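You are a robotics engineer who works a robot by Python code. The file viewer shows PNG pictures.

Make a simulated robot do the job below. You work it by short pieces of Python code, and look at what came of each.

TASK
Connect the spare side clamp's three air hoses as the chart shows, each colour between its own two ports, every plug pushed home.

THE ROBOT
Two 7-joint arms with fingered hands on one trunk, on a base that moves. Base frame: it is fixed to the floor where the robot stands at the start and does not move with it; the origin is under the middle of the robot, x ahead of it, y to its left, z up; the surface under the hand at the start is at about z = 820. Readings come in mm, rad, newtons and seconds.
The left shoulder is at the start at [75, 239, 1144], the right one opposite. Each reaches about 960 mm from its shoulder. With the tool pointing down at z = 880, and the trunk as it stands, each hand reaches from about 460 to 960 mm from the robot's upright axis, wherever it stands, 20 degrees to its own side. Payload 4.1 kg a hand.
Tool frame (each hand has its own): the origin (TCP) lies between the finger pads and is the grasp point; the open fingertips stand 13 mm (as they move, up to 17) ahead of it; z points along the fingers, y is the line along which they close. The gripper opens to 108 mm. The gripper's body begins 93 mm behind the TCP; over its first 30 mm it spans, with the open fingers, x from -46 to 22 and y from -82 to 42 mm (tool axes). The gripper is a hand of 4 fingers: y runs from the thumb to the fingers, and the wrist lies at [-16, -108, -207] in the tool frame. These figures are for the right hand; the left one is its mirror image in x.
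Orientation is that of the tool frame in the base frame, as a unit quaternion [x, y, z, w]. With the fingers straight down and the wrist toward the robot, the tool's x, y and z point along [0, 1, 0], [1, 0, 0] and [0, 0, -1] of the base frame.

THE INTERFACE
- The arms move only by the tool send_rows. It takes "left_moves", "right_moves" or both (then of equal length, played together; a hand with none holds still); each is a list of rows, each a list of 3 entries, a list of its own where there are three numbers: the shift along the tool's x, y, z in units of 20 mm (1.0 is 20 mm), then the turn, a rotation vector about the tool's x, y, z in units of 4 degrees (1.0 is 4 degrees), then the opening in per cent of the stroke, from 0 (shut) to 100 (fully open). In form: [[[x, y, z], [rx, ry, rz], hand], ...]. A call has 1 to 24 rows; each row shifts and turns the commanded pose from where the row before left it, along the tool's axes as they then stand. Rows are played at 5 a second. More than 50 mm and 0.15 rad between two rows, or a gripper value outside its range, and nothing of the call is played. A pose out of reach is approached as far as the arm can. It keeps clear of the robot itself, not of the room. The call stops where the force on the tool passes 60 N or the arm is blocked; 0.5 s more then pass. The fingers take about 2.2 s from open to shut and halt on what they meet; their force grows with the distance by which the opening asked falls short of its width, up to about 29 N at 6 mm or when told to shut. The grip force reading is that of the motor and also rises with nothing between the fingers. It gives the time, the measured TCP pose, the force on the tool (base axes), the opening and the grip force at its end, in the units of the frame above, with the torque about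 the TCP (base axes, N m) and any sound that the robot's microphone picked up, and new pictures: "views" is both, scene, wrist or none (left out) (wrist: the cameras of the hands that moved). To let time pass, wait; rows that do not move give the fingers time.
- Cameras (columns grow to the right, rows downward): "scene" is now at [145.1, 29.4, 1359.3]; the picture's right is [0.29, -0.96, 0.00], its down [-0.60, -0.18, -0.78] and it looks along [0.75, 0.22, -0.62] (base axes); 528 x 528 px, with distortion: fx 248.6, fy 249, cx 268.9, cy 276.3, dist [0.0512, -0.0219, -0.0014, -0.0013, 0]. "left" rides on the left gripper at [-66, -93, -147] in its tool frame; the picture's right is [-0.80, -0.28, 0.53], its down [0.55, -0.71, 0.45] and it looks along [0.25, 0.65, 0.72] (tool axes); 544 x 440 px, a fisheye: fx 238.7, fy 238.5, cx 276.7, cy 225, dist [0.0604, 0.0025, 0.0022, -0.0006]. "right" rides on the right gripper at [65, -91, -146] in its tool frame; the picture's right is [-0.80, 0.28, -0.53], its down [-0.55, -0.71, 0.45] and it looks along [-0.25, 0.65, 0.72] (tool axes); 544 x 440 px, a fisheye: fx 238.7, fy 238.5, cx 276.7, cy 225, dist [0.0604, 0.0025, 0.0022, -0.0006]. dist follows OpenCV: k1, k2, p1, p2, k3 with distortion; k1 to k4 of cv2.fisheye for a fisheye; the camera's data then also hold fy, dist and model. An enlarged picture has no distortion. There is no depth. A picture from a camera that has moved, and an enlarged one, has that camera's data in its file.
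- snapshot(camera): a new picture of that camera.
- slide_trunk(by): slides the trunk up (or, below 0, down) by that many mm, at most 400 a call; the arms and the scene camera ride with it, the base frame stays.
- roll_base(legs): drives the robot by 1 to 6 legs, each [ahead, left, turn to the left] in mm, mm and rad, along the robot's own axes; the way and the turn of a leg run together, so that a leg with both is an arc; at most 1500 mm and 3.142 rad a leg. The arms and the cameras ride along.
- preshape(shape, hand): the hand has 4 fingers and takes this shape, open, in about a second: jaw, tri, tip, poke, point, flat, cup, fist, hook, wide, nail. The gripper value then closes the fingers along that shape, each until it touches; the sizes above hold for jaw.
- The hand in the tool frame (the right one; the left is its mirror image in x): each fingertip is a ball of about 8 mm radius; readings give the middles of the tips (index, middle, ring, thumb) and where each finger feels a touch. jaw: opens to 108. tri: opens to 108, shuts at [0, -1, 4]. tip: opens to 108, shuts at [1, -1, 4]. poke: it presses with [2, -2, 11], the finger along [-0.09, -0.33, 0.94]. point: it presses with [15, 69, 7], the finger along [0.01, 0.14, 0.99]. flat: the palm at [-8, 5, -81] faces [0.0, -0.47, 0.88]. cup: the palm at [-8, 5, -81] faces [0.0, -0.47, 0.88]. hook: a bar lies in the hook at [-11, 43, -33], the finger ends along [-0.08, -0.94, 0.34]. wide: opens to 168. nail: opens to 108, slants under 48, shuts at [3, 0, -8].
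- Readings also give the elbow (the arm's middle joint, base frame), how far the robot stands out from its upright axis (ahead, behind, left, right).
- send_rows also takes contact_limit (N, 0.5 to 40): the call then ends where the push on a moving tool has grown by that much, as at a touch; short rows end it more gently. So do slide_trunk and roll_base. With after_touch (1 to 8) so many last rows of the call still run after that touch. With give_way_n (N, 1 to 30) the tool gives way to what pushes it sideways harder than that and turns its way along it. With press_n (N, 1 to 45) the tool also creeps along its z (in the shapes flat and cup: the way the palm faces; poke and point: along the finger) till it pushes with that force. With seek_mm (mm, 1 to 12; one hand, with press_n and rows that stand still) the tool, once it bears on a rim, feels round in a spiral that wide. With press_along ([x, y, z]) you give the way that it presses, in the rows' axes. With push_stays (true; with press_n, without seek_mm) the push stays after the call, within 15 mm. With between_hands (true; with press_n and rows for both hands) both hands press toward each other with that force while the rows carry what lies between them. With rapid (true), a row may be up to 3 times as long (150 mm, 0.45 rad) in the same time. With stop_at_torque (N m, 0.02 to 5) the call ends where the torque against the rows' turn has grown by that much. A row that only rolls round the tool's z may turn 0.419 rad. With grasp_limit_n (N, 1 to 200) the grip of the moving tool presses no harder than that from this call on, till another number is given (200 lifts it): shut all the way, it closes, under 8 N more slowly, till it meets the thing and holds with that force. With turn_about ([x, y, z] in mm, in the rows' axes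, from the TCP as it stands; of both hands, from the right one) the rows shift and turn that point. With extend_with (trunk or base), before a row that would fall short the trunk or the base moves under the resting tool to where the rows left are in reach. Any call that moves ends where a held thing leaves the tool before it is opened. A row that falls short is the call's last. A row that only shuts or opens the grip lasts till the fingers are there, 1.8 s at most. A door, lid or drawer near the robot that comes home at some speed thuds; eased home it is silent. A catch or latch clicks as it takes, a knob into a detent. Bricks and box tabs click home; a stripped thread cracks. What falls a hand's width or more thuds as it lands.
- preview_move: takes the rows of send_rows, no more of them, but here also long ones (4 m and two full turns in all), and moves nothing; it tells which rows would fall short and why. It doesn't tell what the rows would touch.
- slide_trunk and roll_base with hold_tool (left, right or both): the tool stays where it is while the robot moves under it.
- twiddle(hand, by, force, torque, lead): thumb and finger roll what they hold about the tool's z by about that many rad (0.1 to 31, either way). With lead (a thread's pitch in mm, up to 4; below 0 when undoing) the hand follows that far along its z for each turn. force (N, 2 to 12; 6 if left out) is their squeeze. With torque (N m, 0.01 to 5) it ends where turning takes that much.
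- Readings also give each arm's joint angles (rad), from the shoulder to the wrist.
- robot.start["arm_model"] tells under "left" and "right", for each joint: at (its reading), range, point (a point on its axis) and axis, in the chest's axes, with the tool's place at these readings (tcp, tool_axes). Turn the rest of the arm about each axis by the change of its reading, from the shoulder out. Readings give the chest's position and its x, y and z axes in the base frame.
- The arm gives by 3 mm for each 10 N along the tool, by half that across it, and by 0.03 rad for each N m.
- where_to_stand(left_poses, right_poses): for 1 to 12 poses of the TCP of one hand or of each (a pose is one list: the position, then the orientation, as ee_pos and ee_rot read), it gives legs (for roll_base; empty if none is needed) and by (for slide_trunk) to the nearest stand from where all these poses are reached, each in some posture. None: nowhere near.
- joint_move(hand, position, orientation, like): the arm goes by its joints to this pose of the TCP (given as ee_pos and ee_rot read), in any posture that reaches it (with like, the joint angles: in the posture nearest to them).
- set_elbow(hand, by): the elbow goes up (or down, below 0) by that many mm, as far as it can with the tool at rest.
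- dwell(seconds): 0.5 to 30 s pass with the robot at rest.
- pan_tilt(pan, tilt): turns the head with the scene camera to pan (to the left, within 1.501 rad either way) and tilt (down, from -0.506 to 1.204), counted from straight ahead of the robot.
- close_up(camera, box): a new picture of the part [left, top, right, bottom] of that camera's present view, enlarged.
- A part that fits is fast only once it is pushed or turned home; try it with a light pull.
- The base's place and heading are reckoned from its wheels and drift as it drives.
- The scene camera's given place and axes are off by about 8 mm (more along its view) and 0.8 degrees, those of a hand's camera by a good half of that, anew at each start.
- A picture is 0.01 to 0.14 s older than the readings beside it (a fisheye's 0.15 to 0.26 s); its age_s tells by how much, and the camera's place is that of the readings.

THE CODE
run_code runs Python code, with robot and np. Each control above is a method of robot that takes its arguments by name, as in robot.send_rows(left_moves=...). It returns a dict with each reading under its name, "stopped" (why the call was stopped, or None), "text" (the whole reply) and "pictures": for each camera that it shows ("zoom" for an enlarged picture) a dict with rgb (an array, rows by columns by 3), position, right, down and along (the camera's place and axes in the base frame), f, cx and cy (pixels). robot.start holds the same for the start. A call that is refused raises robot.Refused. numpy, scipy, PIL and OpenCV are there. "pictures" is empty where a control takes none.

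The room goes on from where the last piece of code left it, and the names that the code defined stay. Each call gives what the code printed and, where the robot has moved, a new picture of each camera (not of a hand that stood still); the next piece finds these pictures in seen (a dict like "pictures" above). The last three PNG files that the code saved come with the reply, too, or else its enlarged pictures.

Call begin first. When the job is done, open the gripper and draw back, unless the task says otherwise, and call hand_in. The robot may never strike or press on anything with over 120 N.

Request:
begin()

```text
The code runs in /workdir/runs/start0.
clock: 0.0
left_ee_pos: [489.9, 464.5, 1149.7]
left_ee_rot: [0.708, 0.707, -0.001, -0.001]
left_ft_force: [0.4, -0.5, 0.6]
left_moment: [-0.02, 0.03, -0.01]
left_opening: 107.5
left_grasp_force: 0.1
left_shape: jaw
left_fingertips: [[-8.8, 60.8, 4.1], [10.3, 60.7, 4.0], [27.7, 61.3, 0.4], [7.3, -60.9, 2.4]]
left_joint angles: [0.243, 1.578, 0.403, 2.21, 1.539, -1.58, 0.703]
left_elbow: [129.6, 619.9, 1167.6]
right_ee_pos: [562.5, 4.1, 1174.8]
right_ee_rot: [0.708, 0.707, 0.0, -0.001]
right_ft_force: [0.0, -0.6, 0.5]
right_moment: [0.02, -0.02, -0.01]
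right_opening: 108.0
right_grasp_force: 0.0
right_shape: jaw
right_fingertips: [[9.4, 61.0, 4.0], [-9.7, 61.8, 3.6], [-27.7, 61.9, 0.2], [-6.8, -60.9, 2.0]]
right_joint angles: [1.894, 0.784, -1.129, 1.696, -1.747, 1.655, -1.834]
right_elbow: [420.5, -339.0, 1337.6]
trunk travel left (down, up): [-650.0, 290.0]
robot x, y, heading: [-0.8, 1.7, -0.002]
stands out: [644.0, 289.0, 693.0, 405.0]
chest position: [3.6, 1.9, 1143.7]
chest axes: [[1.0, 0.0, -0.0034], [0.0, 1.0, -0.0017], [0.0034, 0.0017, 1.0]]
head pan, tilt: [0.29, 0.667]
at 0 s; pictures: scene, right, left
```

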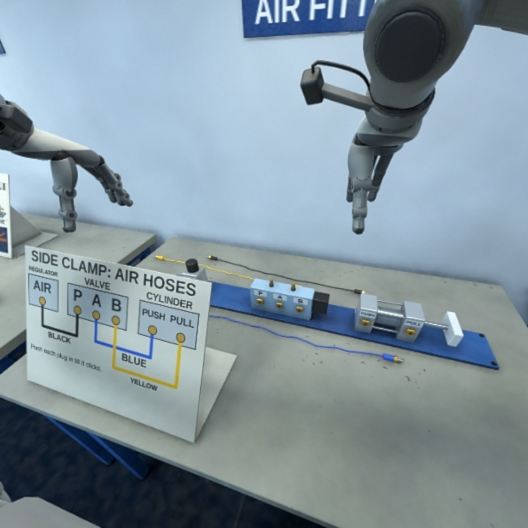

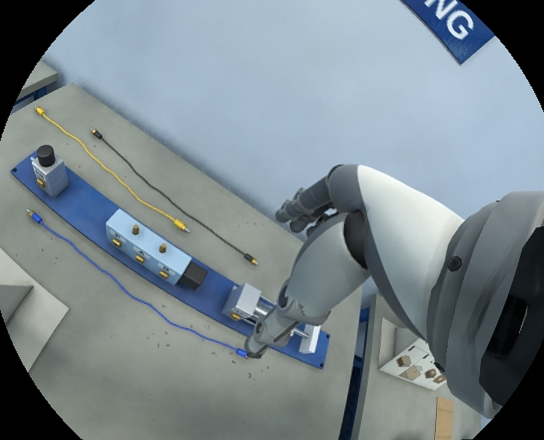

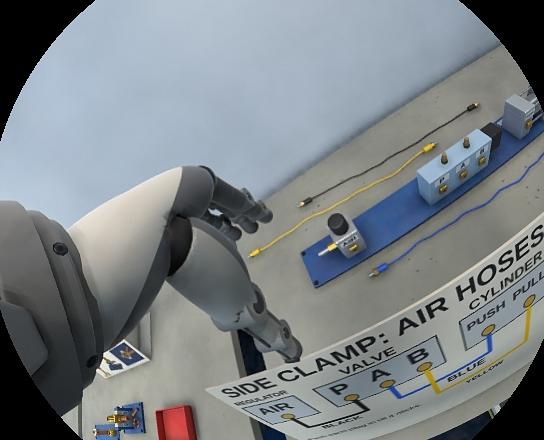

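```python
import json
print(robot.start.keys())
for k,v in robot.start['pictures'].items():
    print(k,{a:b for a,b in v.items() if a!='rgb'})
print(robot.start['arm_model'])
r=robot.close_up(camera='scene',box=[10,230,230,450])
print(r['text'])
r=robot.close_up(camera='scene',box=[230,240,350,360])
r=robot.close_up(camera='scene',box=[340,260,480,400])
```

```text
dict_keys(['stopped', 'text', 'clock', 'left_ee_pos', 'left_ee_rot', 'left_ft_force', 'left_moment', 'left_opening', 'left_grasp_force', 'left_shape', 'left_fingertips', 'left_joint angles', 'left_elbow', 'right_ee_pos', 'right_ee_rot', 'right_ft_force', 'right_moment', 'right_opening', 'right_grasp_force', 'right_shape', 'right_fingertips', 'right_joint angles', 'right_elbow', 'trunk travel left (down, up)', 'robot x, y, heading', 'stands out', 'chest position', 'chest axes', 'head pan, tilt', 'pictures', 'arm_model'])
scene {'position': array([ 145.1,   29.4, 1359.3]), 'right': array([ 2.857e-01, -9.583e-01,  7.000e-04]), 'down': array([-0.5954, -0.178 , -0.7834]), 'along': array([ 0.7509,  0.2234, -0.6215]), 'f': 248.6, 'cx': 268.9, 'cy': 276.3, 'fy': 249.0, 'dist': array([ 0.0512, -0.0219, -0.0014, -0.0013,  0.    ]), 'model': 'radial', 'age_s': 0.092}
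right {'position': array([ 469.8,   70.9, 1321.6]), 'right': array([ 0.2856, -0.7969,  0.5324]), 'down': array([-0.7057, -0.5506, -0.4458]), 'along': array([ 0.6484, -0.2484, -0.7197]), 'f': 238.7, 'cx': 276.7, 'cy': 225.0, 'fy': 238.5, 'dist': array([ 0.0604,  0.0025,  0.0022, -0.0006]), 'model': 'fisheye', 'age_s': 0.223}
left {'position': array([ 397. ,  400.1, 1297.8]), 'right': array([-0.2817, -0.7988, -0.5316]), 'down': array([-0.7064,  0.5476, -0.4485]), 'along': array([ 0.6493,  0.2492, -0.7185]), 'f': 238.7, 'cx': 276.7, 'cy': 225.0, 'fy': 238.5, 'dist': array([ 0.0604,  0.0025,  0.0022, -0.0006]), 'model': 'fisheye', 'age_s': 0.216}
{'left': {'at': [0.2419, 1.57813, 0.40352, 2.20976, 1.53903, -1.57917, 0.70319], 'range': [[-1.15192, 2.96706], [-0.40143, 2.56563], [-2.56563, 2.56563], [0.03491, 2.51327], [-2.86234, 2.86234], [-2.00713, 2.00713], [-3.00197, 3.00197]], 'point': [[66.1, 163.7, 0.8], [71.3, 237.1, 1.6], [79.3, 351.6, 3.5], [123.0, 616.9, 27.0], [203.4, 572.5, 88.0], [371.9, 476.8, 218.6], [405.3, 476.9, 174.9]], 'axis': [[0.001, -0.9548, -0.2972], [0.9701, -0.0712, 0.2321], [-0.0691, -0.9975, -0.0173], [0.595, -0.0273, -0.8033], [-0.6016, 0.6477, -0.4676], [-0.5139, -0.7619, -0.3942], [-0.6065, -0.0023, 0.7951]], 'slides': [False, False, False, False, False, False, False], 'tcp': [481.4, 461.2, 12.3], 'tool_axes': [[-0.0004, 1.0, 0.0027], [1.0, 0.0004, 0.0058], [0.0058, 0.0027, -1.0]]}, 'right': {'at': [1.89281, 0.78418, -1.12975, 1.69681, -1.74655, 1.65422, -1.83486], 'range': [[-1.15192, 2.96706], [-0.40143, 2.56563], [-2.56563, 2.56563], [0.03491, 2.51327], [-2.86234, 2.86234], [-2.00713, 2.00713], [-3.00197, 3.00197]], 'point': [[66.1, -167.7, 0.2], [86.6, -232.8, 27.5], [182.9, -274.5, 74.3], [415.9, -342.5, 192.4], [459.6, -248.6, 230.2], [444.5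, -15.7, 243.0], [477.9, -15.6, 199.2]], 'axis': [[-0.001, -0.9559, 0.2939], [0.3196, -0.2788, -0.9056], [0.8382, -0.3626, 0.4074], [-0.4776, -0.1276, 0.8693], [0.1558, 0.9614, 0.2267], [-0.7678, 0.2623, -0.5845], [0.6063, 0.0026, -0.7952]], 'slides': [False, False, False, False, False, False, False], 'tcp': [553.9, 1.1, 36.7], 'tool_axes': [[-0.0005, 1.0, 0.0029], [1.0, 0.0005, 0.0056], [0.0056, 0.0029, -1.0]]}}
2.44 times; it has an f, cx and cy of its own
at 0 s; pictures: 002_zoom.png, 003_zoom.png, 004_zoom.png
```

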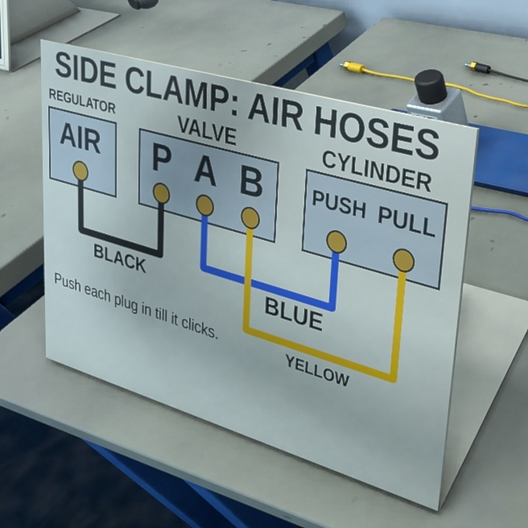

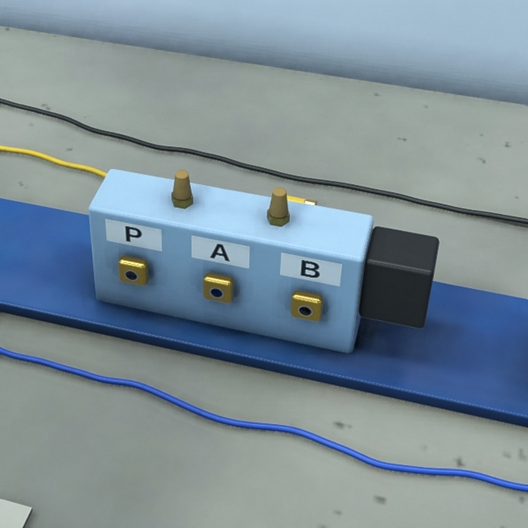

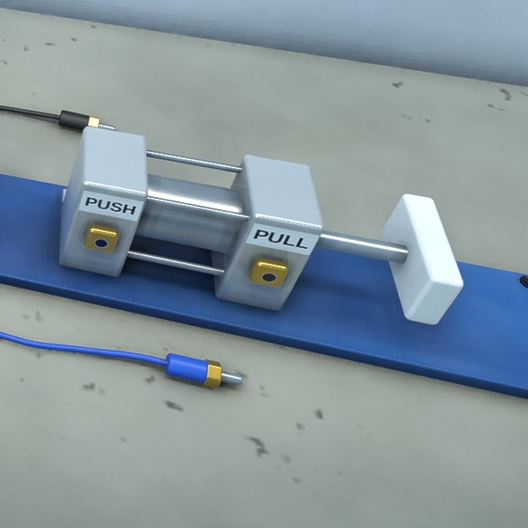

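```python
import cv2
from PIL import Image
from scipy.spatial.transform import Rotation as Rot
np.set_printoptions(precision=2,suppress=True,linewidth=150)
def ray(p,u,v):
    f=p['f'];fy=p.get('fy',f);K=np.array([[f,0,p['cx']],[0,fy,p['cy']],[0,0,1.]])
    m=p.get('model')
    pt=np.array([[[u,v]]],float)
    if m=='fisheye':
        x,y=(u-p['cx'])/f,(v-p['cy'])/fy
        td=np.hypot(x,y);k=p['dist'];t=td
        for _ in range(30):
            t=td/(1+k[0]*t**2+k[1]*t**4+k[2]*t**6+k[3]*t**8)
        d=np.array([x/td*np.sin(t),y/td*np.sin(t),np.cos(t)]) if td>1e-9 else np.array([0,0,1.])
    elif m=='radial':
        x,y=cv2.undistortPoints(pt,K,np.array(p['dist'],float))[0,0];d=np.array([x,y,1.])
    else:
        d=np.array([(u-p['cx'])/f,(v-p['cy'])/fy,1.])
    w=d[0]*np.array(p['right'])+d[1]*np.array(p['down'])+d[2]*np.array(p['along'])
    return np.array(p['position'],float),w/np.linalg.norm(w)
def proj(p,X):
    X=np.array(X,float)-p['position'];c=np.array([X@p['right'],X@p['down'],X@p['along']])
    f=p['f'];fy=p.get('fy',f);m=p.get('model')
    if m=='fisheye':
        r=np.hypot(c[0],c[1]);t=np.arctan2(r,c[2]);k=p['dist']
        td=t*(1+k[0]*t**2+k[1]*t**4+k[2]*t**6+k[3]*t**8)
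        return np.array([p['cx']+f*td*c[0]/r,p['cy']+fy*td*c[1]/r])
    x,y=c[0]/c[2],c[1]/c[2]
    if m=='radial':
        k1,k2,p1,p2,k3=p['dist'];r2=x*x+y*y;g=1+k1*r2+k2*r2*r2+k3*r2**3
        x,y=x*g+2*p1*x*y+p2*(r2+2*x*x),y*g+p1*(r2+2*y*y)+2*p2*x*y
    return np.array([p['cx']+f*x,p['cy']+fy*y])
def onz(p,u,v,z):
    o,d=ray(p,u,v);return o+d*(z-o[2])/d[2]
def tri(*obs):
    A=np.zeros((3,3));b=np.zeros(3);rs=[ray(*o) for o in obs]
    for o,d in rs:
        M=np.eye(3)-np.outer(d,d);A+=M;b+=M@o
    X=np.linalg.solve(A,b)
    return X,np.array([np.linalg.norm(np.cross(X-o,d)) for o,d in rs])
Z={}
def zoom(cam,box,name):
    r=robot.close_up(camera=cam,box=[int(b) for b in box]);p=r['pictures']['zoom'];Z[name]=p
    return p
p=zoom('right',[10,90,150,230],'r1');print({a:b for a,b in p.items() if a!='rgb'},p['rgb'].shape)
zoom('right',[90,180,230,320],'r2')
zoom('right',[200,240,340,380],'r3')
```

```text
{'position': array([ 469.8,   70.9, 1321.6]), 'right': array([ 0.29, -0.8 ,  0.53]), 'down': array([-0.71, -0.55, -0.45]), 'along': array([ 0.65, -0.25, -0.72]), 'f': 249.9, 'cx': 535.7, 'cy': 535.7, 'age_s': 0.223} (544, 544, 3)
at 0 s; pictures: 005_zoom.png, 006_zoom.png, 007_zoom.png
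```

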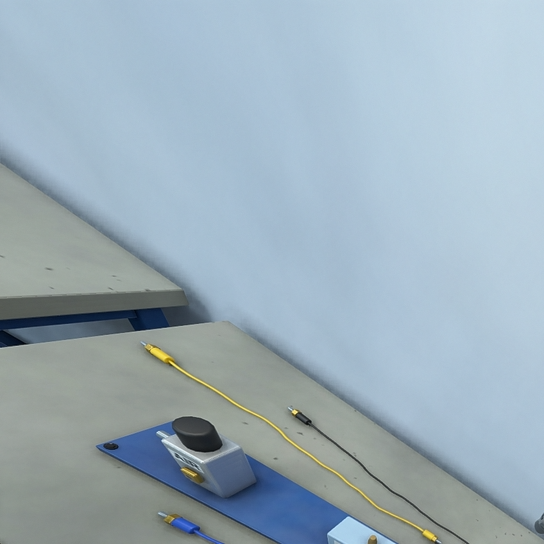

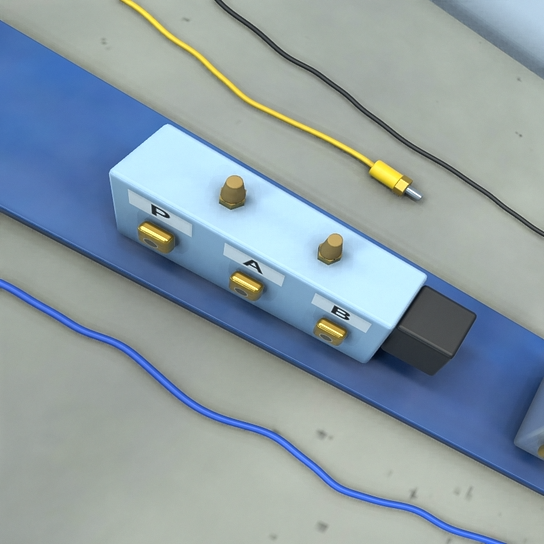

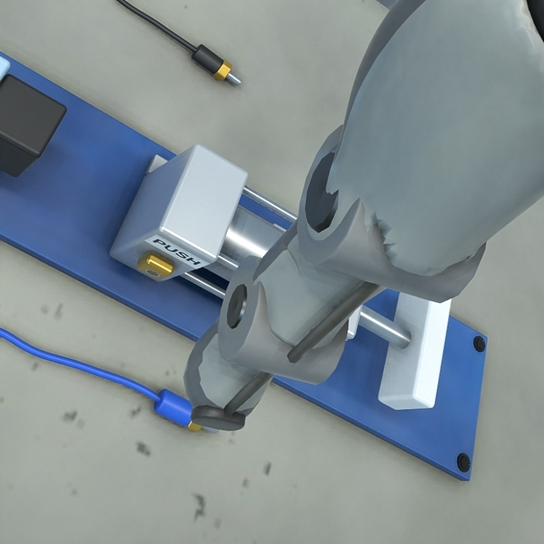

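```python
zoom('left',[240,170,400,310],'l1')
zoom('left',[400,80,544,220],'l2')
zoom('scene',[140,220,260,340],'s1')
```

```text
at 0 s; pictures: 008_zoom.png, 009_zoom.png, 010_zoom.png
```

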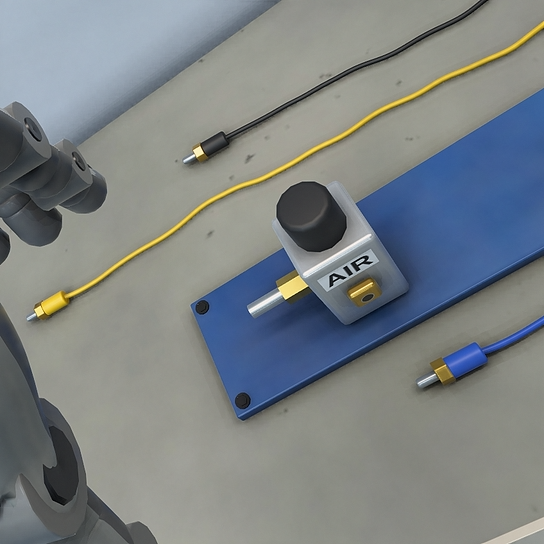

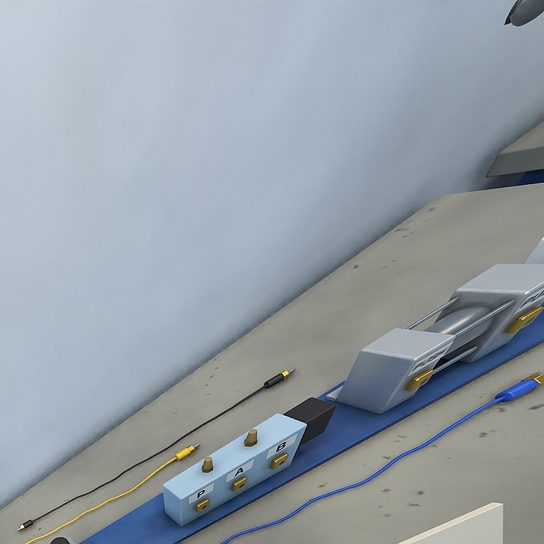

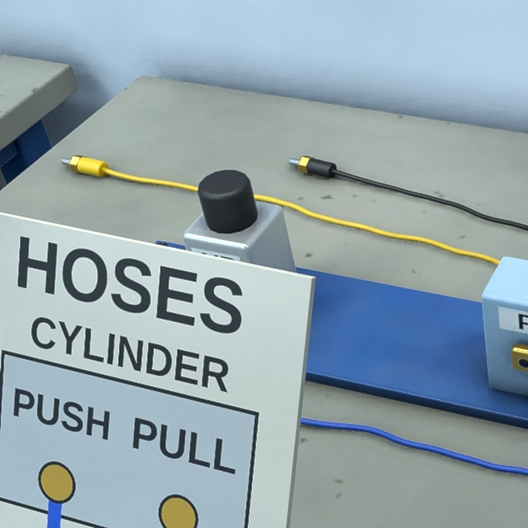

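```python
zoom('scene',[230,240,350,360],'s2');zoom('scene',[340,260,480,400],'s3');zoom('scene',[10,230,230,450],'s0')
S=robot.start['pictures']
def T(name,*o):
    X,e=tri(*[(Z[a] if a in Z else S[a],u,v) for a,u,v in o]);print(name,X,e);return X
T('P',('s2',131,275),('r2',151,242),('l2',203,507))
T('A',('s2',217,293),('r2',241,292),('l2',240,486))
T('B',('s2',305,311),('r2',326,336),('l2',281,464))
T('PUSH',('s3',100,243),('r3',152,273),('l2',423,381))
T('PULL',('s3',268,278),('l2',529,322))
T('AIR',('l1',367,297),('r1',188,477))
T('blueR tip',('s3',241,380),('l2',543,375))
T('blueR rear',('s3',167,364),('r3',158,399),('l2',498,398))
T('blueL tip',('l1',418,385),('r1',159,514))
T('blueL rear',('l1',484,352),('r1',197,530))
T('yelL tip',('l1',28,319),('r1',142,344),('s1',63,161))
T('yelL rear',('l1',68,297),('r1',172,362),('s1',105,170))
T('yelR tip',('r2',421,197),('l2',199,445))
T('yelR rear',('r2',373,168),('l2',177,457))
T('blkL tip',('l1',184,162),('r1',289,407),('s1',290,161))
T('blkL rear',('l1',226,138),('r1',309,422),('s1',334,171))
T('blkR tip',('r3',240,83),('l2',294,370))
T('blkR rear',('r3',196,51),('l2',265,386),('s3',60,118))
T('knob top',('l1',303,206),('r1',195,427),('s1',224,184))
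T('sil1',('s2',181,173),('r2',235,182),('l2',208,459))
T('sil2',('s2',279,191),('r2',335,240),('l2',254,431))
for n,uv in dict(bl=(27,380),br=(195,443),tl=(26,245),tr=(211,282),foot=(237,354)).items():
    print(n,onz(S['scene'],*uv,820))
T('chart TL',('scene',26,245),('left',206,390))
for uv in [(0,375),(220,480),(380,527),(165,237),(500,283),(527,330)]:
    print('table',onz(S['scene'],*uv,820))
```

```text
P [614.46 197.4  864.41] [5.48 5.09 3.92]
A [613.56 141.8  864.84] [6.14 4.81 4.45]
B [612.37  86.84 865.9 ] [6.88 3.05 5.33]
PUSH [609.48 -78.19 870.29] [8.26 3.83 4.85]
PULL [ 612.21 -184.16  866.9 ] [7.95 7.95]
AIR [618.4  416.78 850.84] [3.89 3.89]
blueR tip [ 567.81 -178.79  816.14] [8.05 8.05]
blueR rear [ 562.56 -129.11  822.17] [9.24 4.78 4.86]
blueL tip [570.93 421.74 804.21] [3.88 3.88]
blueL rear [571.82 377.18 803.58] [1.64 1.64]
yelL tip [787.34 679.68 814.82] [5.58 9.95 4.5 ]
yelL rear [786.87 636.61 813.58] [3.35 8.02 4.91]
yelR tip [754.12  91.36 813.98] [1.53 1.53]
yelR rear [754.38 133.58 816.98] [3.46 3.46]
blkL tip [838.75 485.86 818.42] [3.19 7.28 5.01]
blkL rear [835.1  443.03 818.04] [3.44 7.2  5.65]
blkR tip [776.17 -98.79 818.78] [0.97 0.97]
blkR rear [781.73 -56.6  825.18] [ 6.21  5.46 10.09]
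knob top [650.56 414.27 933.83] [2.75 7.87 6.19]
sil1 [641.43 172.08 931.58] [6.37 5.6  4.28]
sil2 [639.56 111.88 933.54] [6.44 4.25 4.61]
bl [282.98 634.53 820.  ]
br [276.23 212.14 820.  ]
tl [ 709.69 1206.58  820.  ]
tr [710.85 401.86 820.  ]
foot [475.23 210.41 820.  ]
chart TL [ 437.42  637.55 1080.21] [0.68 0.68]
table [274.54 704.91 820.  ]
table [239.88 143.54 820.  ]
table [ 257.74 -114.17  820.  ]
table [928.31 727.94 820.  ]
table [ 979.71 -517.76  820.  ]
table [ 772.   -508.72  820.  ]
at 0 s; pictures: 011_zoom.png, 012_zoom.png, 013_zoom.png
```

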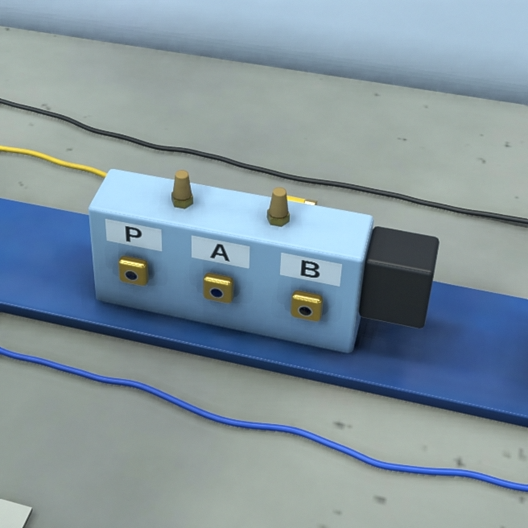

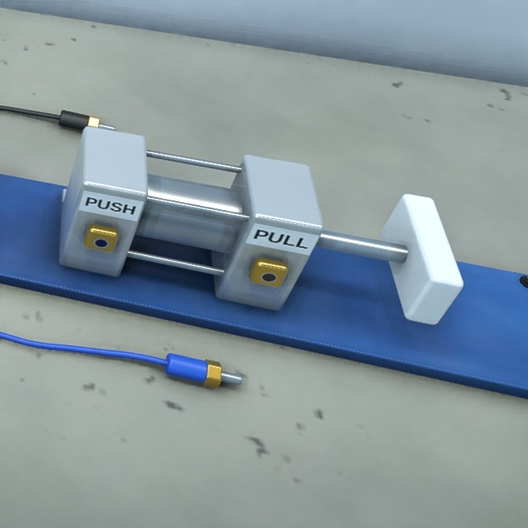

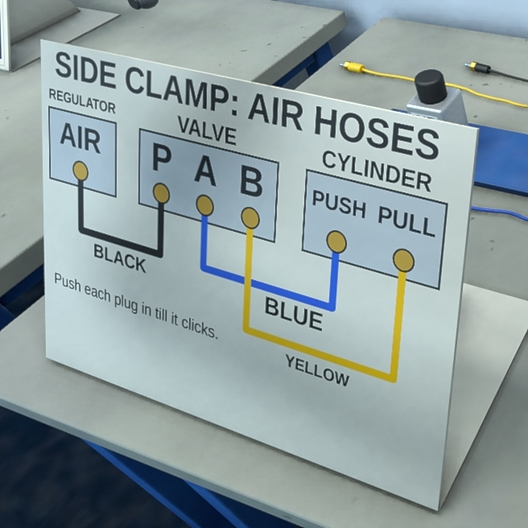

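```python
ST=dict(robot.start)
def upd(r):
    for k,v in r.items():
        if k not in('pictures','text'): ST[k]=v
    return r
def pose(h):
    return np.array(ST[h+'_ee_pos'],float),Rot.from_quat(ST[h+'_ee_rot'])
OP={'left':100,'right':100}
def show(h,r=None):
    p,R=pose(h)
    print(h,'p',p,'axes',R.as_matrix().T.round(3).tolist(),'F',ST[h+'_ft_force'],'M',ST[h+'_moment'],'open',ST[h+'_opening'],'gf',ST[h+'_grasp_force'],'elbow',ST[h+'_elbow'],'stop',ST.get('stopped'))
def mkrows(h,p1,R1=None,op=None,step=30,astep=0.1,n=None,start=None):
    p0,R0=start if start is not None else pose(h)
    if R1 is None:R1=R0
    if op is None:op=OP[h]
    p1=np.array(p1,float);rv=(R0.inv()*R1).as_rotvec()
    if n is None:n=int(max(1,np.ceil(np.linalg.norm(p1-p0)/step),np.ceil(np.linalg.norm(rv)/astep)))
    rows=[]
    for i in range(n):
        Ri=R0*Rot.from_rotvec(rv*i/n)
        rows.append([(Ri.inv().apply((p1-p0)/n)/20).tolist(),(np.degrees(rv/n)/4).tolist(),float(op)])
    return rows
def send(h,rows,**kw):
    for i in range(0,len(rows),24):
        r=upd(robot.send_rows(**{h+'_moves':rows[i:i+24]},**kw))
        OP[h]=rows[min(i+23,len(rows)-1)][2]
        if r['stopped']: print('STOPPED',r['stopped']);break
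    return r
def go(h,p1,R1=None,op=None,step=30,astep=0.1,**kw):
    return send(h,mkrows(h,p1,R1,op,step,astep),**kw)
def Rdown(yaw=0,tilt=0):
    # yaw about base z (deg) from the wrist-toward-robot pose; tilt about tool y (deg)
    R0=Rot.from_matrix(np.array([[0,1,0],[1,0,0],[0,0,-1.]]).T)
    return Rot.from_euler('z',yaw,degrees=True)*R0*Rot.from_euler('y',tilt,degrees=True)
print(repr(robot.start['left_ee_rot']),repr(robot.start['left_ee_pos']))
r=upd(robot.slide_trunk(by=150));print(r['text'])
r=robot.snapshot(camera='scene');Z['sc_hi']=r['pictures']['scene']
```

```text
[0.708, 0.707, -0.001, -0.001] [489.9, 464.5, 1149.7]
clock: 2.4
left_ee_pos: [489.2, 466.4, 1299.0]
left_ee_rot: [0.708, 0.707, -0.001, 0.0]
left_ft_force: [-0.3, 0.1, 0.6]
left_moment: [-0.02, 0.0, -0.01]
left_opening: 107.5
left_grasp_force: 0.0
left_shape: jaw
left_fingertips: [[-8.8, 60.8, 4.1], [10.3, 60.7, 4.0], [27.7, 61.3, 0.4], [7.3, -60.9, 2.4]]
left_joint angles: [0.241, 1.58, 0.405, 2.21, 1.541, -1.578, 0.705]
left_elbow: [124.3, 621.9, 1316.2]
right_ee_pos: [562.0, 6.3, 1325.2]
right_ee_rot: [0.708, 0.707, -0.001, -0.001]
right_ft_force: [0.4, 0.0, -0.4]
right_moment: [0.04, -0.01, 0.0]
right_opening: 108.0
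right_grasp_force: 0.0
right_shape: jaw
right_fingertips: [[9.4, 61.0, 4.0], [-9.7, 61.8, 3.6], [-27.7, 61.9, 0.2], [-6.8, -60.9, 2.0]]
right_joint angles: [1.895, 0.785, -1.133, 1.696, -1.744, 1.653, -1.836]
right_elbow: [421.1, -339.8, 1484.2]
trunk travel left (down, up): [-800.0, 140.0]
robot x, y, heading: [-0.8, 1.7, -0.002]
stands out: [644.0, 289.0, 694.0, 404.0]
chest position: [4.6, 2.9, 1292.1]
chest axes: [[1.0, 0.0, -0.0036], [0.0, 1.0, -0.0019], [0.0036, 0.0019, 1.0]]
head pan, tilt: [0.29, 0.667]
at 2 s; pictures: scene, right, left
```

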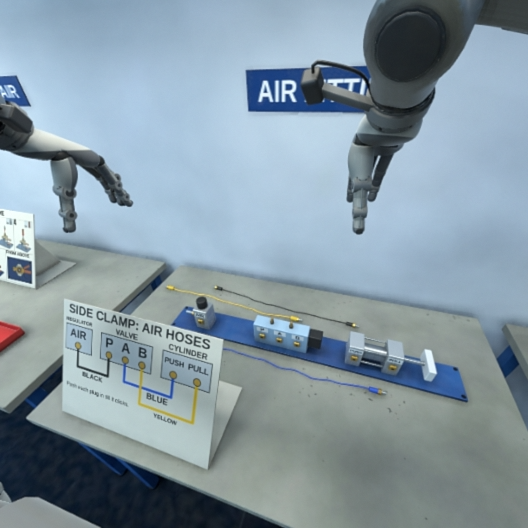

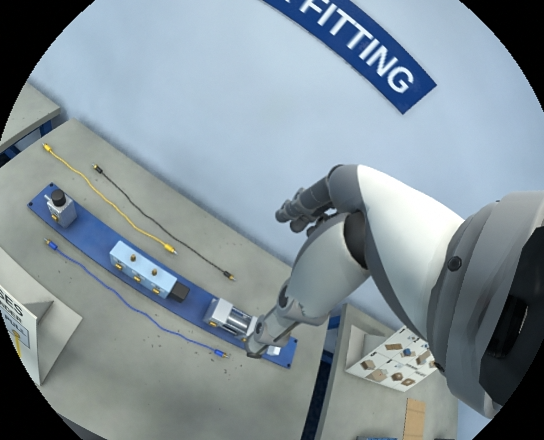

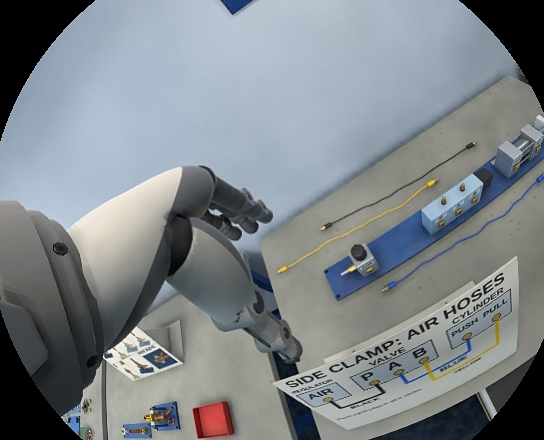

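```python
Z['l_hi']=seen['left'];Z['r_hi']=seen['right']
T('chart TL',('scene',26,245),('sc_hi',64,298),('l_hi',273,381))
T('chart TR',('scene',211,282),('sc_hi',223,340),('l_hi',517,256))
T('chart BR',('scene',195,443),('sc_hi',208,470),('r_hi',40,387))
T('chart foot',('scene',237,354),('sc_hi',242,388),('r_hi',83,321))
for sh in ['tri','tip','nail']:
    r=upd(robot.preshape(shape=sh,hand='right'));print(sh,r['right_fingertips'],r['right_opening'])
    for op in (40,25,13,0):
        r=send('right',[[[0,0,0],[0,0,0],op]],views='wrist' if op==13 else 'none');print(op,r['right_fingertips'],r['right_opening'])
        if op==13: Image.fromarray(r['pictures']['right']['rgb']).save(f'sh_{sh}.png')
```

```text
chart TL [ 440.38  639.67 1078.14] [2.55 0.87 3.2 ]
chart TR [ 427.02  215.07 1086.67] [3.02 3.31 3.05]
chart BR [275.04 208.46 823.94] [2.23 1.04 1.42]
chart foot [460.15 198.72 842.57] [3.93 1.76 4.32]
tri [[10.2, 60.8, 3.8], [-9.7, 61.8, 3.6], [-26.8, -7.9, -54.8], [-6.8, -60.9, 2.0]] 105.4
40 [[8.0, 29.1, 5.9], [-9.5, 28.8, 4.0], [-26.8, -8.2, -59.9], [-3.3, -29.9, 2.9]] 41.4
25 [[9.0, 20.7, 4.9], [-9.1, 21.4, 5.7], [-26.5, -7.7, -59.2], [-1.1, -22.5, 3.1]] 28.1
13 [[9.3, 14.9, 4.0], [-9.2, 15.5, 4.0], [-26.7, -8.7, -60.6], [-0.4, -15.6, 3.1]] 12.9
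0 [[10.6, 4.9, 4.0], [-10.5, 1.1, 1.4], [-26.6, -8.1, -62.5], [2.3, -2.7, 1.8]] 0.1
tip [[2.0, 59.5, 3.3], [-8.6, -4.0, -49.9], [-26.9, -8.0, -59.0], [-7.0, -54.0, 3.2]] 101.6
40 [[0.0, 28.8, 4.7], [-10.6, -4.4, -51.0], [-26.9, -8.0, -59.0], [-1.3, -29.8, 3.0]] 42.0
25 [[0.9, 19.3, 3.4], [-8.4, -4.1, -51.1], [-26.9, -8.0, -59.0], [-1.4, -20.1, 2.8]] 24.3
13 [[1.8, 13.7, 4.2], [-8.4, -4.1, -51.1], [-26.9, -8.0, -59.0], [0.2, -16.3, 2.6]] 13.8
0 [[2.3, 1.8, 4.0], [-9.2, -3.9, -51.9], [-27.3, -8.2, -60.9], [0.3, -9.2, 2.7]] 0.0
nail [[-0.3, 50.8, 6.3], [-9.3, -5.2, -51.5], [-27.6, -7.8, -59.8], [-7.9, -58.2, 3.1]] 104.2
40 [[1.2, 28.3, -8.3], [-8.3, -4.3, -51.3], [-26.7, -7.0, -58.9], [-0.8, -30.0, -10.0]] 44.0
25 [[2.4, 21.4, -7.8], [-8.3, -4.3, -51.3], [-27.2, -7.1, -59.8], [0.2, -20.8, -9.0]] 27.2
13 [[2.2, 14.8, -6.6], [-8.3, -4.3, -51.3], [-27.2, -7.1, -59.8], [1.8, -15.1, -9.0]] 13.3
0 [[2.7, 5.2, -8.6], [-9.1, -3.7, -53.4], [-26.7, -6.2, -62.6], [2.7, -3.9, -9.0]] 0.1
at 22 s; pictures: scene, right, sh_tri.png, sh_tip.png, sh_nail.png
```

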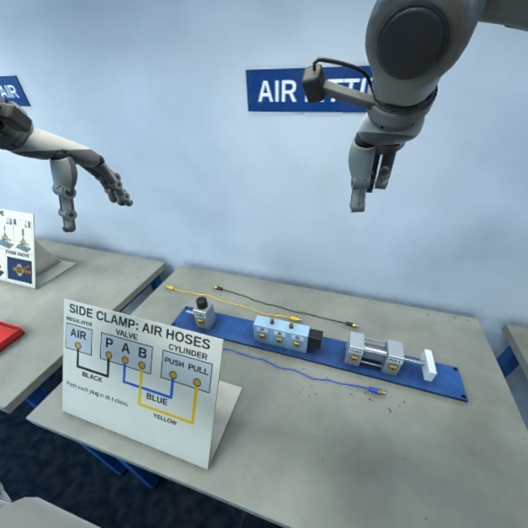

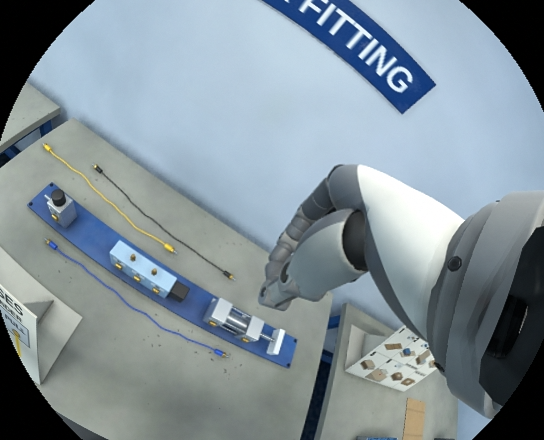

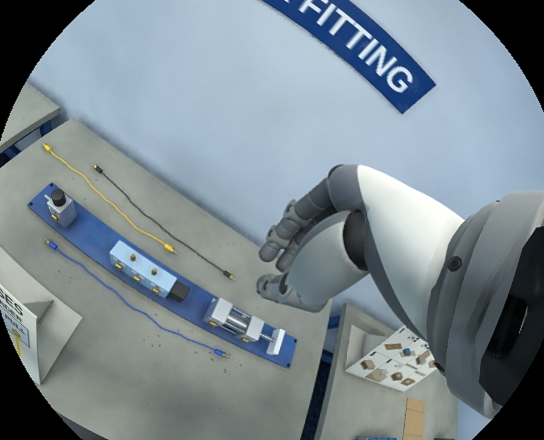

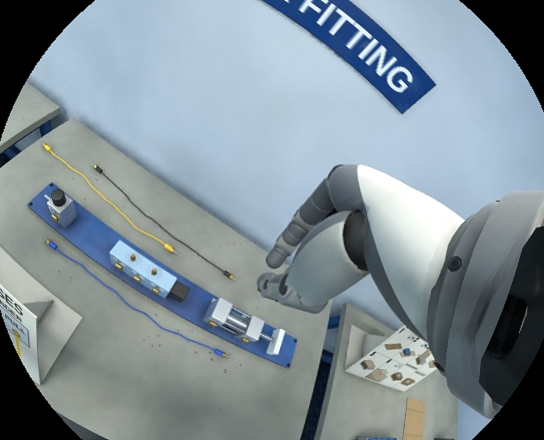

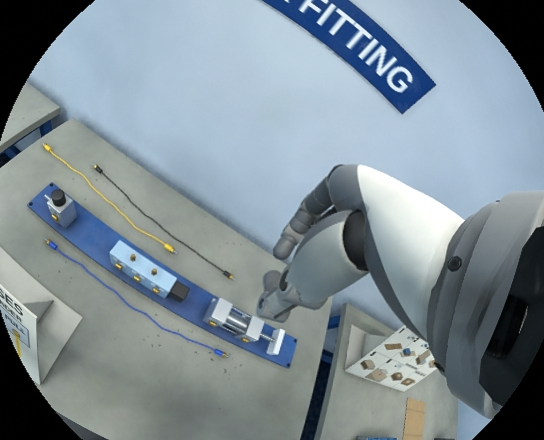

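```python
r=upd(robot.preshape(shape='tri',hand='right'));send('right',[[[0,0,0],[0,0,0],30]])
def prev(h,*ps):
    rows=[];st=pose(h)
    for p,R in ps:
        rows+=mkrows(h,p,R,n=3,start=st);st=(np.array(p,float),R)
    r=robot.preview_move(**{h+'_moves':rows});print(r['text'])
prev('right',([565,-150,1000],Rdown(0)),([565,-150,830],Rdown(0)),([560,-100,900],Rdown(90)),([585,-78,865],Rdown(90)),([585,-184,865],Rdown(90)),([585,197,865],Rdown(90)))
prev('right',([779,-78,1000],Rdown(0)),([779,-78,830],Rdown(0)),([754,110,830],Rdown(0)))
r=go('right',[540,-130,1010],Rdown(0));show('right')
```

```text
every row is in reach
right fingertips at the last pose, as now bent (base frame): [[575.0, 220.0, 861.0], [593.0, 220.0, 861.0], [611.0, 189.0, 924.0], [586.0, 172.0, 862.0]]
every row is in reach
right fingertips at the last pose, as now bent (base frame): [[776.0, 119.0, 826.0], [776.0, 101.0, 826.0], [745.0, 83.0, 889.0], [728.0, 108.0, 827.0]]
right p [ 539. -130. 1011.] axes [[0.001, 1.0, 0.0], [1.0, -0.001, 0.0], [0.0, 0.0, -1.0]] F [0.4, -0.2, 0.1] M [-0.02, -0.01, 0.03] open 31.2 gf 0.0 elbow [399.2, -466.3, 1317.4] stop None
at 28 s; pictures: scene, right
```

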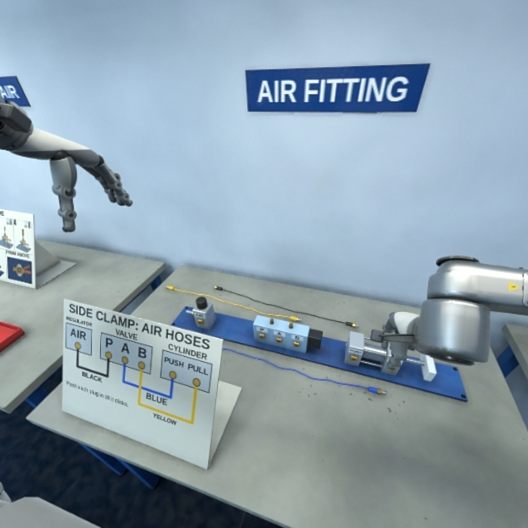

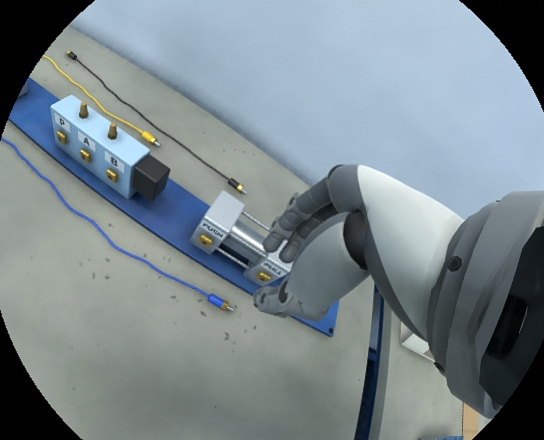

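```python
EST=dict(AIR=[616,417,865],P=[614,197,865],A=[613,142,865],B=[612,87,865],PUSH=[610,-78,866],PULL=[610,-184,866])
def zat(cam,X,name,half=45,save=True):
    p=robot.snapshot(camera=cam)['pictures'][cam]
    u,v=proj(p,X);H,W=p['rgb'].shape[:2]
    u=np.clip(u,half,W-half);v=np.clip(v,half,H-half)
    z=zoom(cam,[u-half,v-half,u+half,v+half],name)
    z['cam']=cam
    if cam!='scene': z['tool']=pose(cam)
    return z
def grid(names,fn,cols=2):
    ims=[]
    for n in names:
        im=np.zeros((544,544,3),np.uint8);a=Z[n]['rgb'];im[:a.shape[0],:a.shape[1]]=a;ims.append(im)
    while len(ims)%cols: ims.append(np.zeros_like(ims[0]))
    Image.fromarray(np.vstack([np.hstack(ims[i:i+cols]) for i in range(0,len(ims),cols)])).save(fn)
zat('right',EST['PUSH'],'a_PUSH');zat('right',[565,-155,828],'a_blue');zat('right',EST['A'],'a_A')
for n in ['a_PUSH','a_blue','a_A']:print({a:b for a,b in Z[n].items() if a not in('rgb','tool')})
```

```text
{'position': array([ 447.2,  -64.5, 1156.9]), 'right': array([ 0.28, -0.8 ,  0.53]), 'down': array([-0.71, -0.55, -0.45]), 'along': array([ 0.65, -0.25, -0.72]), 'f': 1289.6, 'cx': 694.5, 'cy': 175.9, 'age_s': 0.234, 'cam': 'right'}
{'position': array([ 447.2,  -64.5, 1156.9]), 'right': array([ 0.28, -0.8 ,  0.53]), 'down': array([-0.71, -0.55, -0.45]), 'along': array([ 0.65, -0.25, -0.72]), 'f': 1229.2, 'cx': 553.8, 'cy': -166.2, 'age_s': 0.234, 'cam': 'right'}
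{'position': array([ 447.2,  -64.5, 1156.9]), 'right': array([ 0.28, -0.8 ,  0.53]), 'down': array([-0.71, -0.55, -0.45]), 'along': array([ 0.65, -0.25, -0.72]), 'f': 649.5, 'cx': 1002.4, 'cy': 558.1, 'age_s': 0.234, 'cam': 'right'}
at 28 s; pictures: 040_zoom.png, 042_zoom.png, 044_zoom.png
```

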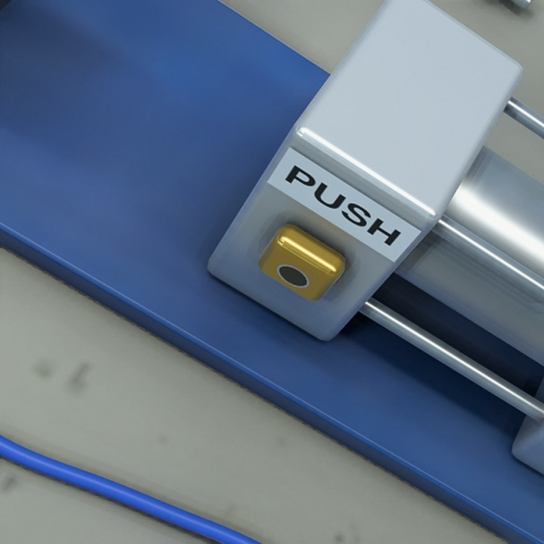

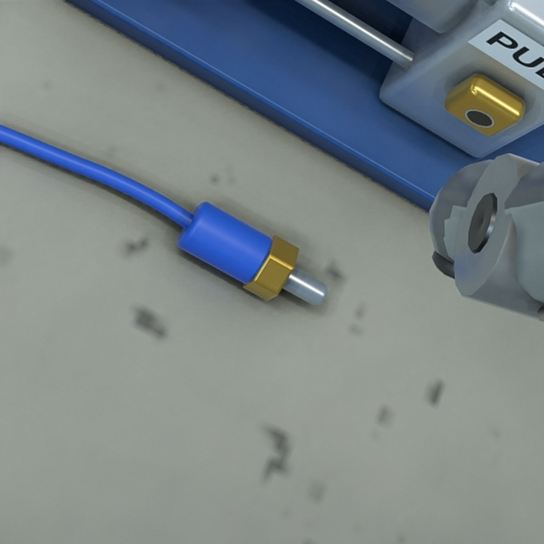

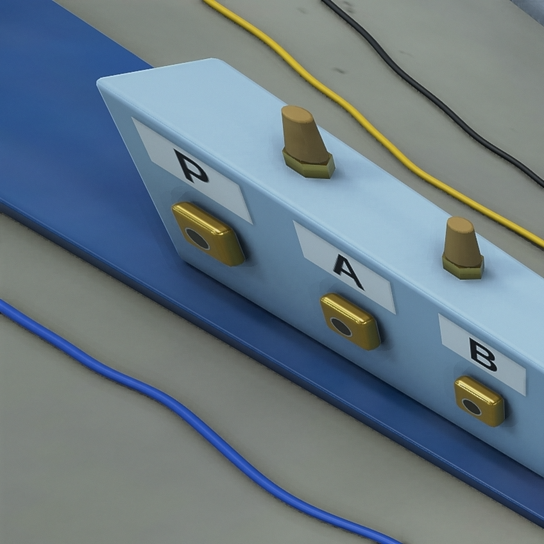

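```python
def holes(z):
    im=z['rgb'].astype(np.float32);r,g,b=im[...,0],im[...,1],im[...,2]
    gold=((r>b*1.6+8)&(g>b*1.3+4)&(r>g*0.98)).astype(np.uint8)
    gold=cv2.morphologyEx(gold,cv2.MORPH_CLOSE,np.ones((3,3),np.uint8))
    cs,hi=cv2.findContours(gold,cv2.RETR_CCOMP,cv2.CHAIN_APPROX_NONE);out=[]
    for c,h in zip(cs,hi[0] if hi is not None else []):
        if h[3]>=0 and len(c)>20:
            a=cv2.contourArea(c);(x,y),(w,hh),an=cv2.fitEllipse(c)
            if a>80 and abs(a/(np.pi*w*hh/4)-1)<0.06 and im[int(np.clip(y,0,im.shape[0]-1)),int(np.clip(x,0,im.shape[1]-1))].mean()<110: out.append((x,y,w,hh))
    return out
OBS={'right':[],'left':[],'scene':[]}
def survey(cam,names,half=45):
    p=robot.snapshot(camera=cam)['pictures'][cam];H,W=p['rgb'].shape[:2]
    for n in names:
        X=np.array(EST[n],float)
        if (X-p['position'])@p['along']<0.55*np.linalg.norm(X-p['position']):continue
        u,v=proj(p,X)
        if not(half<u<W-half and half<v<H-half):continue
        z=zoom(cam,[u-half,v-half,u+half,v+half],'tmp');e=proj(z,X)
        hs=holes(z)
        if not hs: print(n,'none');continue
        h=min(hs,key=lambda h:np.hypot(h[0]-e[0],h[1]-e[1]))
        o,d=ray(z,h[0],h[1]);err=np.linalg.norm(np.cross(X-o,d))
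        if err<18:
            OBS[cam].append((n,{a:b for a,b in z.items() if a!='rgb'},h[0],h[1],h[2],h[3]));print(n,np.round(h,1),round(err,1))
        else: print(n,'far')
PORTS=['AIR','P','A','B','PUSH','PULL']
survey('right',PORTS)
for p,yaw in [([520,-130,960],45),([520,-130,930],90),([540,-190,900],90),([540,-70,900],90)]:
    r=go('right',p,Rdown(yaw));show('right');upd(robot.dwell(seconds=0.5));survey('right',PORTS)
Image.fromarray(Z['tmp']['rgb']).save('t.png')
```

```text
P none
A none
B none
PUSH [292.6 275.8  20.   38.9] 2.6
PULL [249.3 259.9  18.7  36.8] 7.0
right p [ 521.  -131.3  959.9] axes [[-0.711, 0.703, -0.003], [0.703, 0.711, -0.003], [0.0, -0.004, -1.0]] F [-0.2, 0.1, 0.5] M [0.01, 0.0, 0.03] open 31.2 gf 0.0 elbow [365.5, -502.7, 1325.3] stop None
AIR none
P none
A far
B [276.1 302.2  17.7  32.7] 4.1
PUSH none
PULL none
right p [ 517.8 -128.8  927.9] axes [[-1.0, -0.006, -0.0], [-0.006, 1.0, 0.006], [-0.0, 0.006, -1.0]] F [-1.2, -0.9, -0.3] M [-0.02, 0.02, 0.02] open 31.2 gf 0.2 elbow [441.8, -299.7, 1454.4] stop None
AIR none
P none
A none
B none
PUSH none
PULL [241.2 148.6  23.7  44.7] 16.3
right p [ 543.3 -189.8  901.3] axes [[-1.0, 0.0, 0.002], [-0.0, 1.0, -0.002], [-0.002, -0.002, -1.0]] F [-0.3, -0.5, 0.9] M [-0.03, -0.04, 0.01] open 31.2 gf 0.2 elbow [443.8, -338.7, 1419.6] stop None
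AIR none
P none
A none
B none
PUSH none
PULL none
right p [540.7 -67.9 901.9] axes [[-1.0, 0.0, -0.0], [0.0, 1.0, -0.006], [0.0, -0.006, -1.0]] F [0.6, -0.4, -0.6] M [0.01, -0.01, 0.0] open 31.2 gf 0.0 elbow [458.6, -262.8, 1420.4] stop None
AIR none
P none
A none
B none
PUSH none
at 38 s; pictures: scene, right, t.png
```

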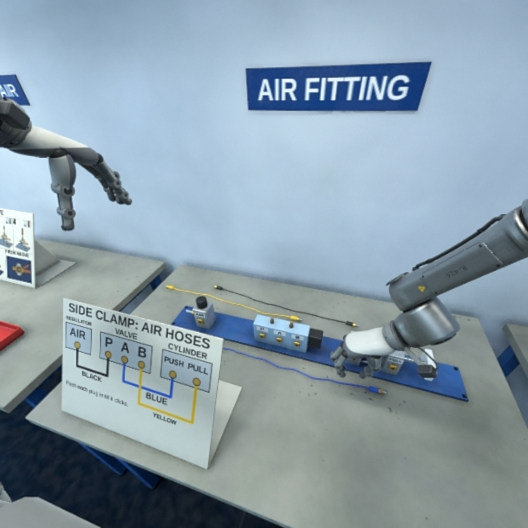

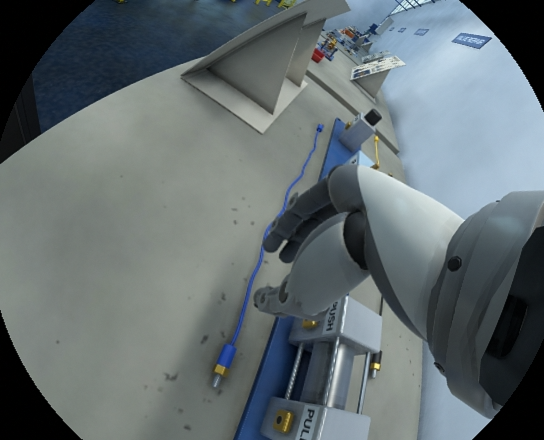

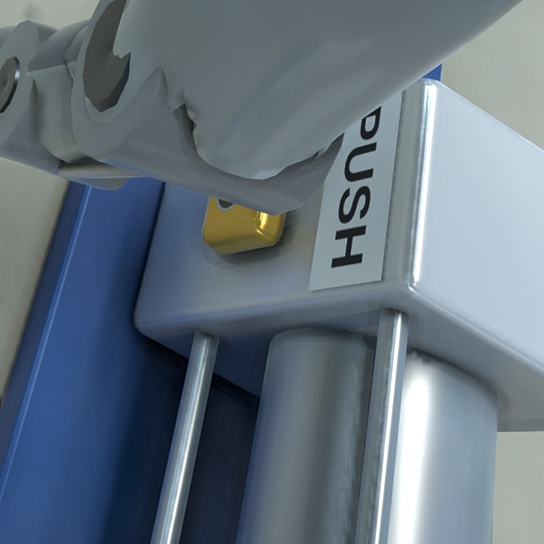

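```python
zoom('scene',[320,290,440,410],'hand_s')
zat('left',pose('right')[0]+[0,0,40],'hand_l',half=45)
zat('right',EST['PULL'],'t',half=40)
```

```text
at 38 s; pictures: 087_zoom.png, 089_zoom.png, 091_zoom.png
```

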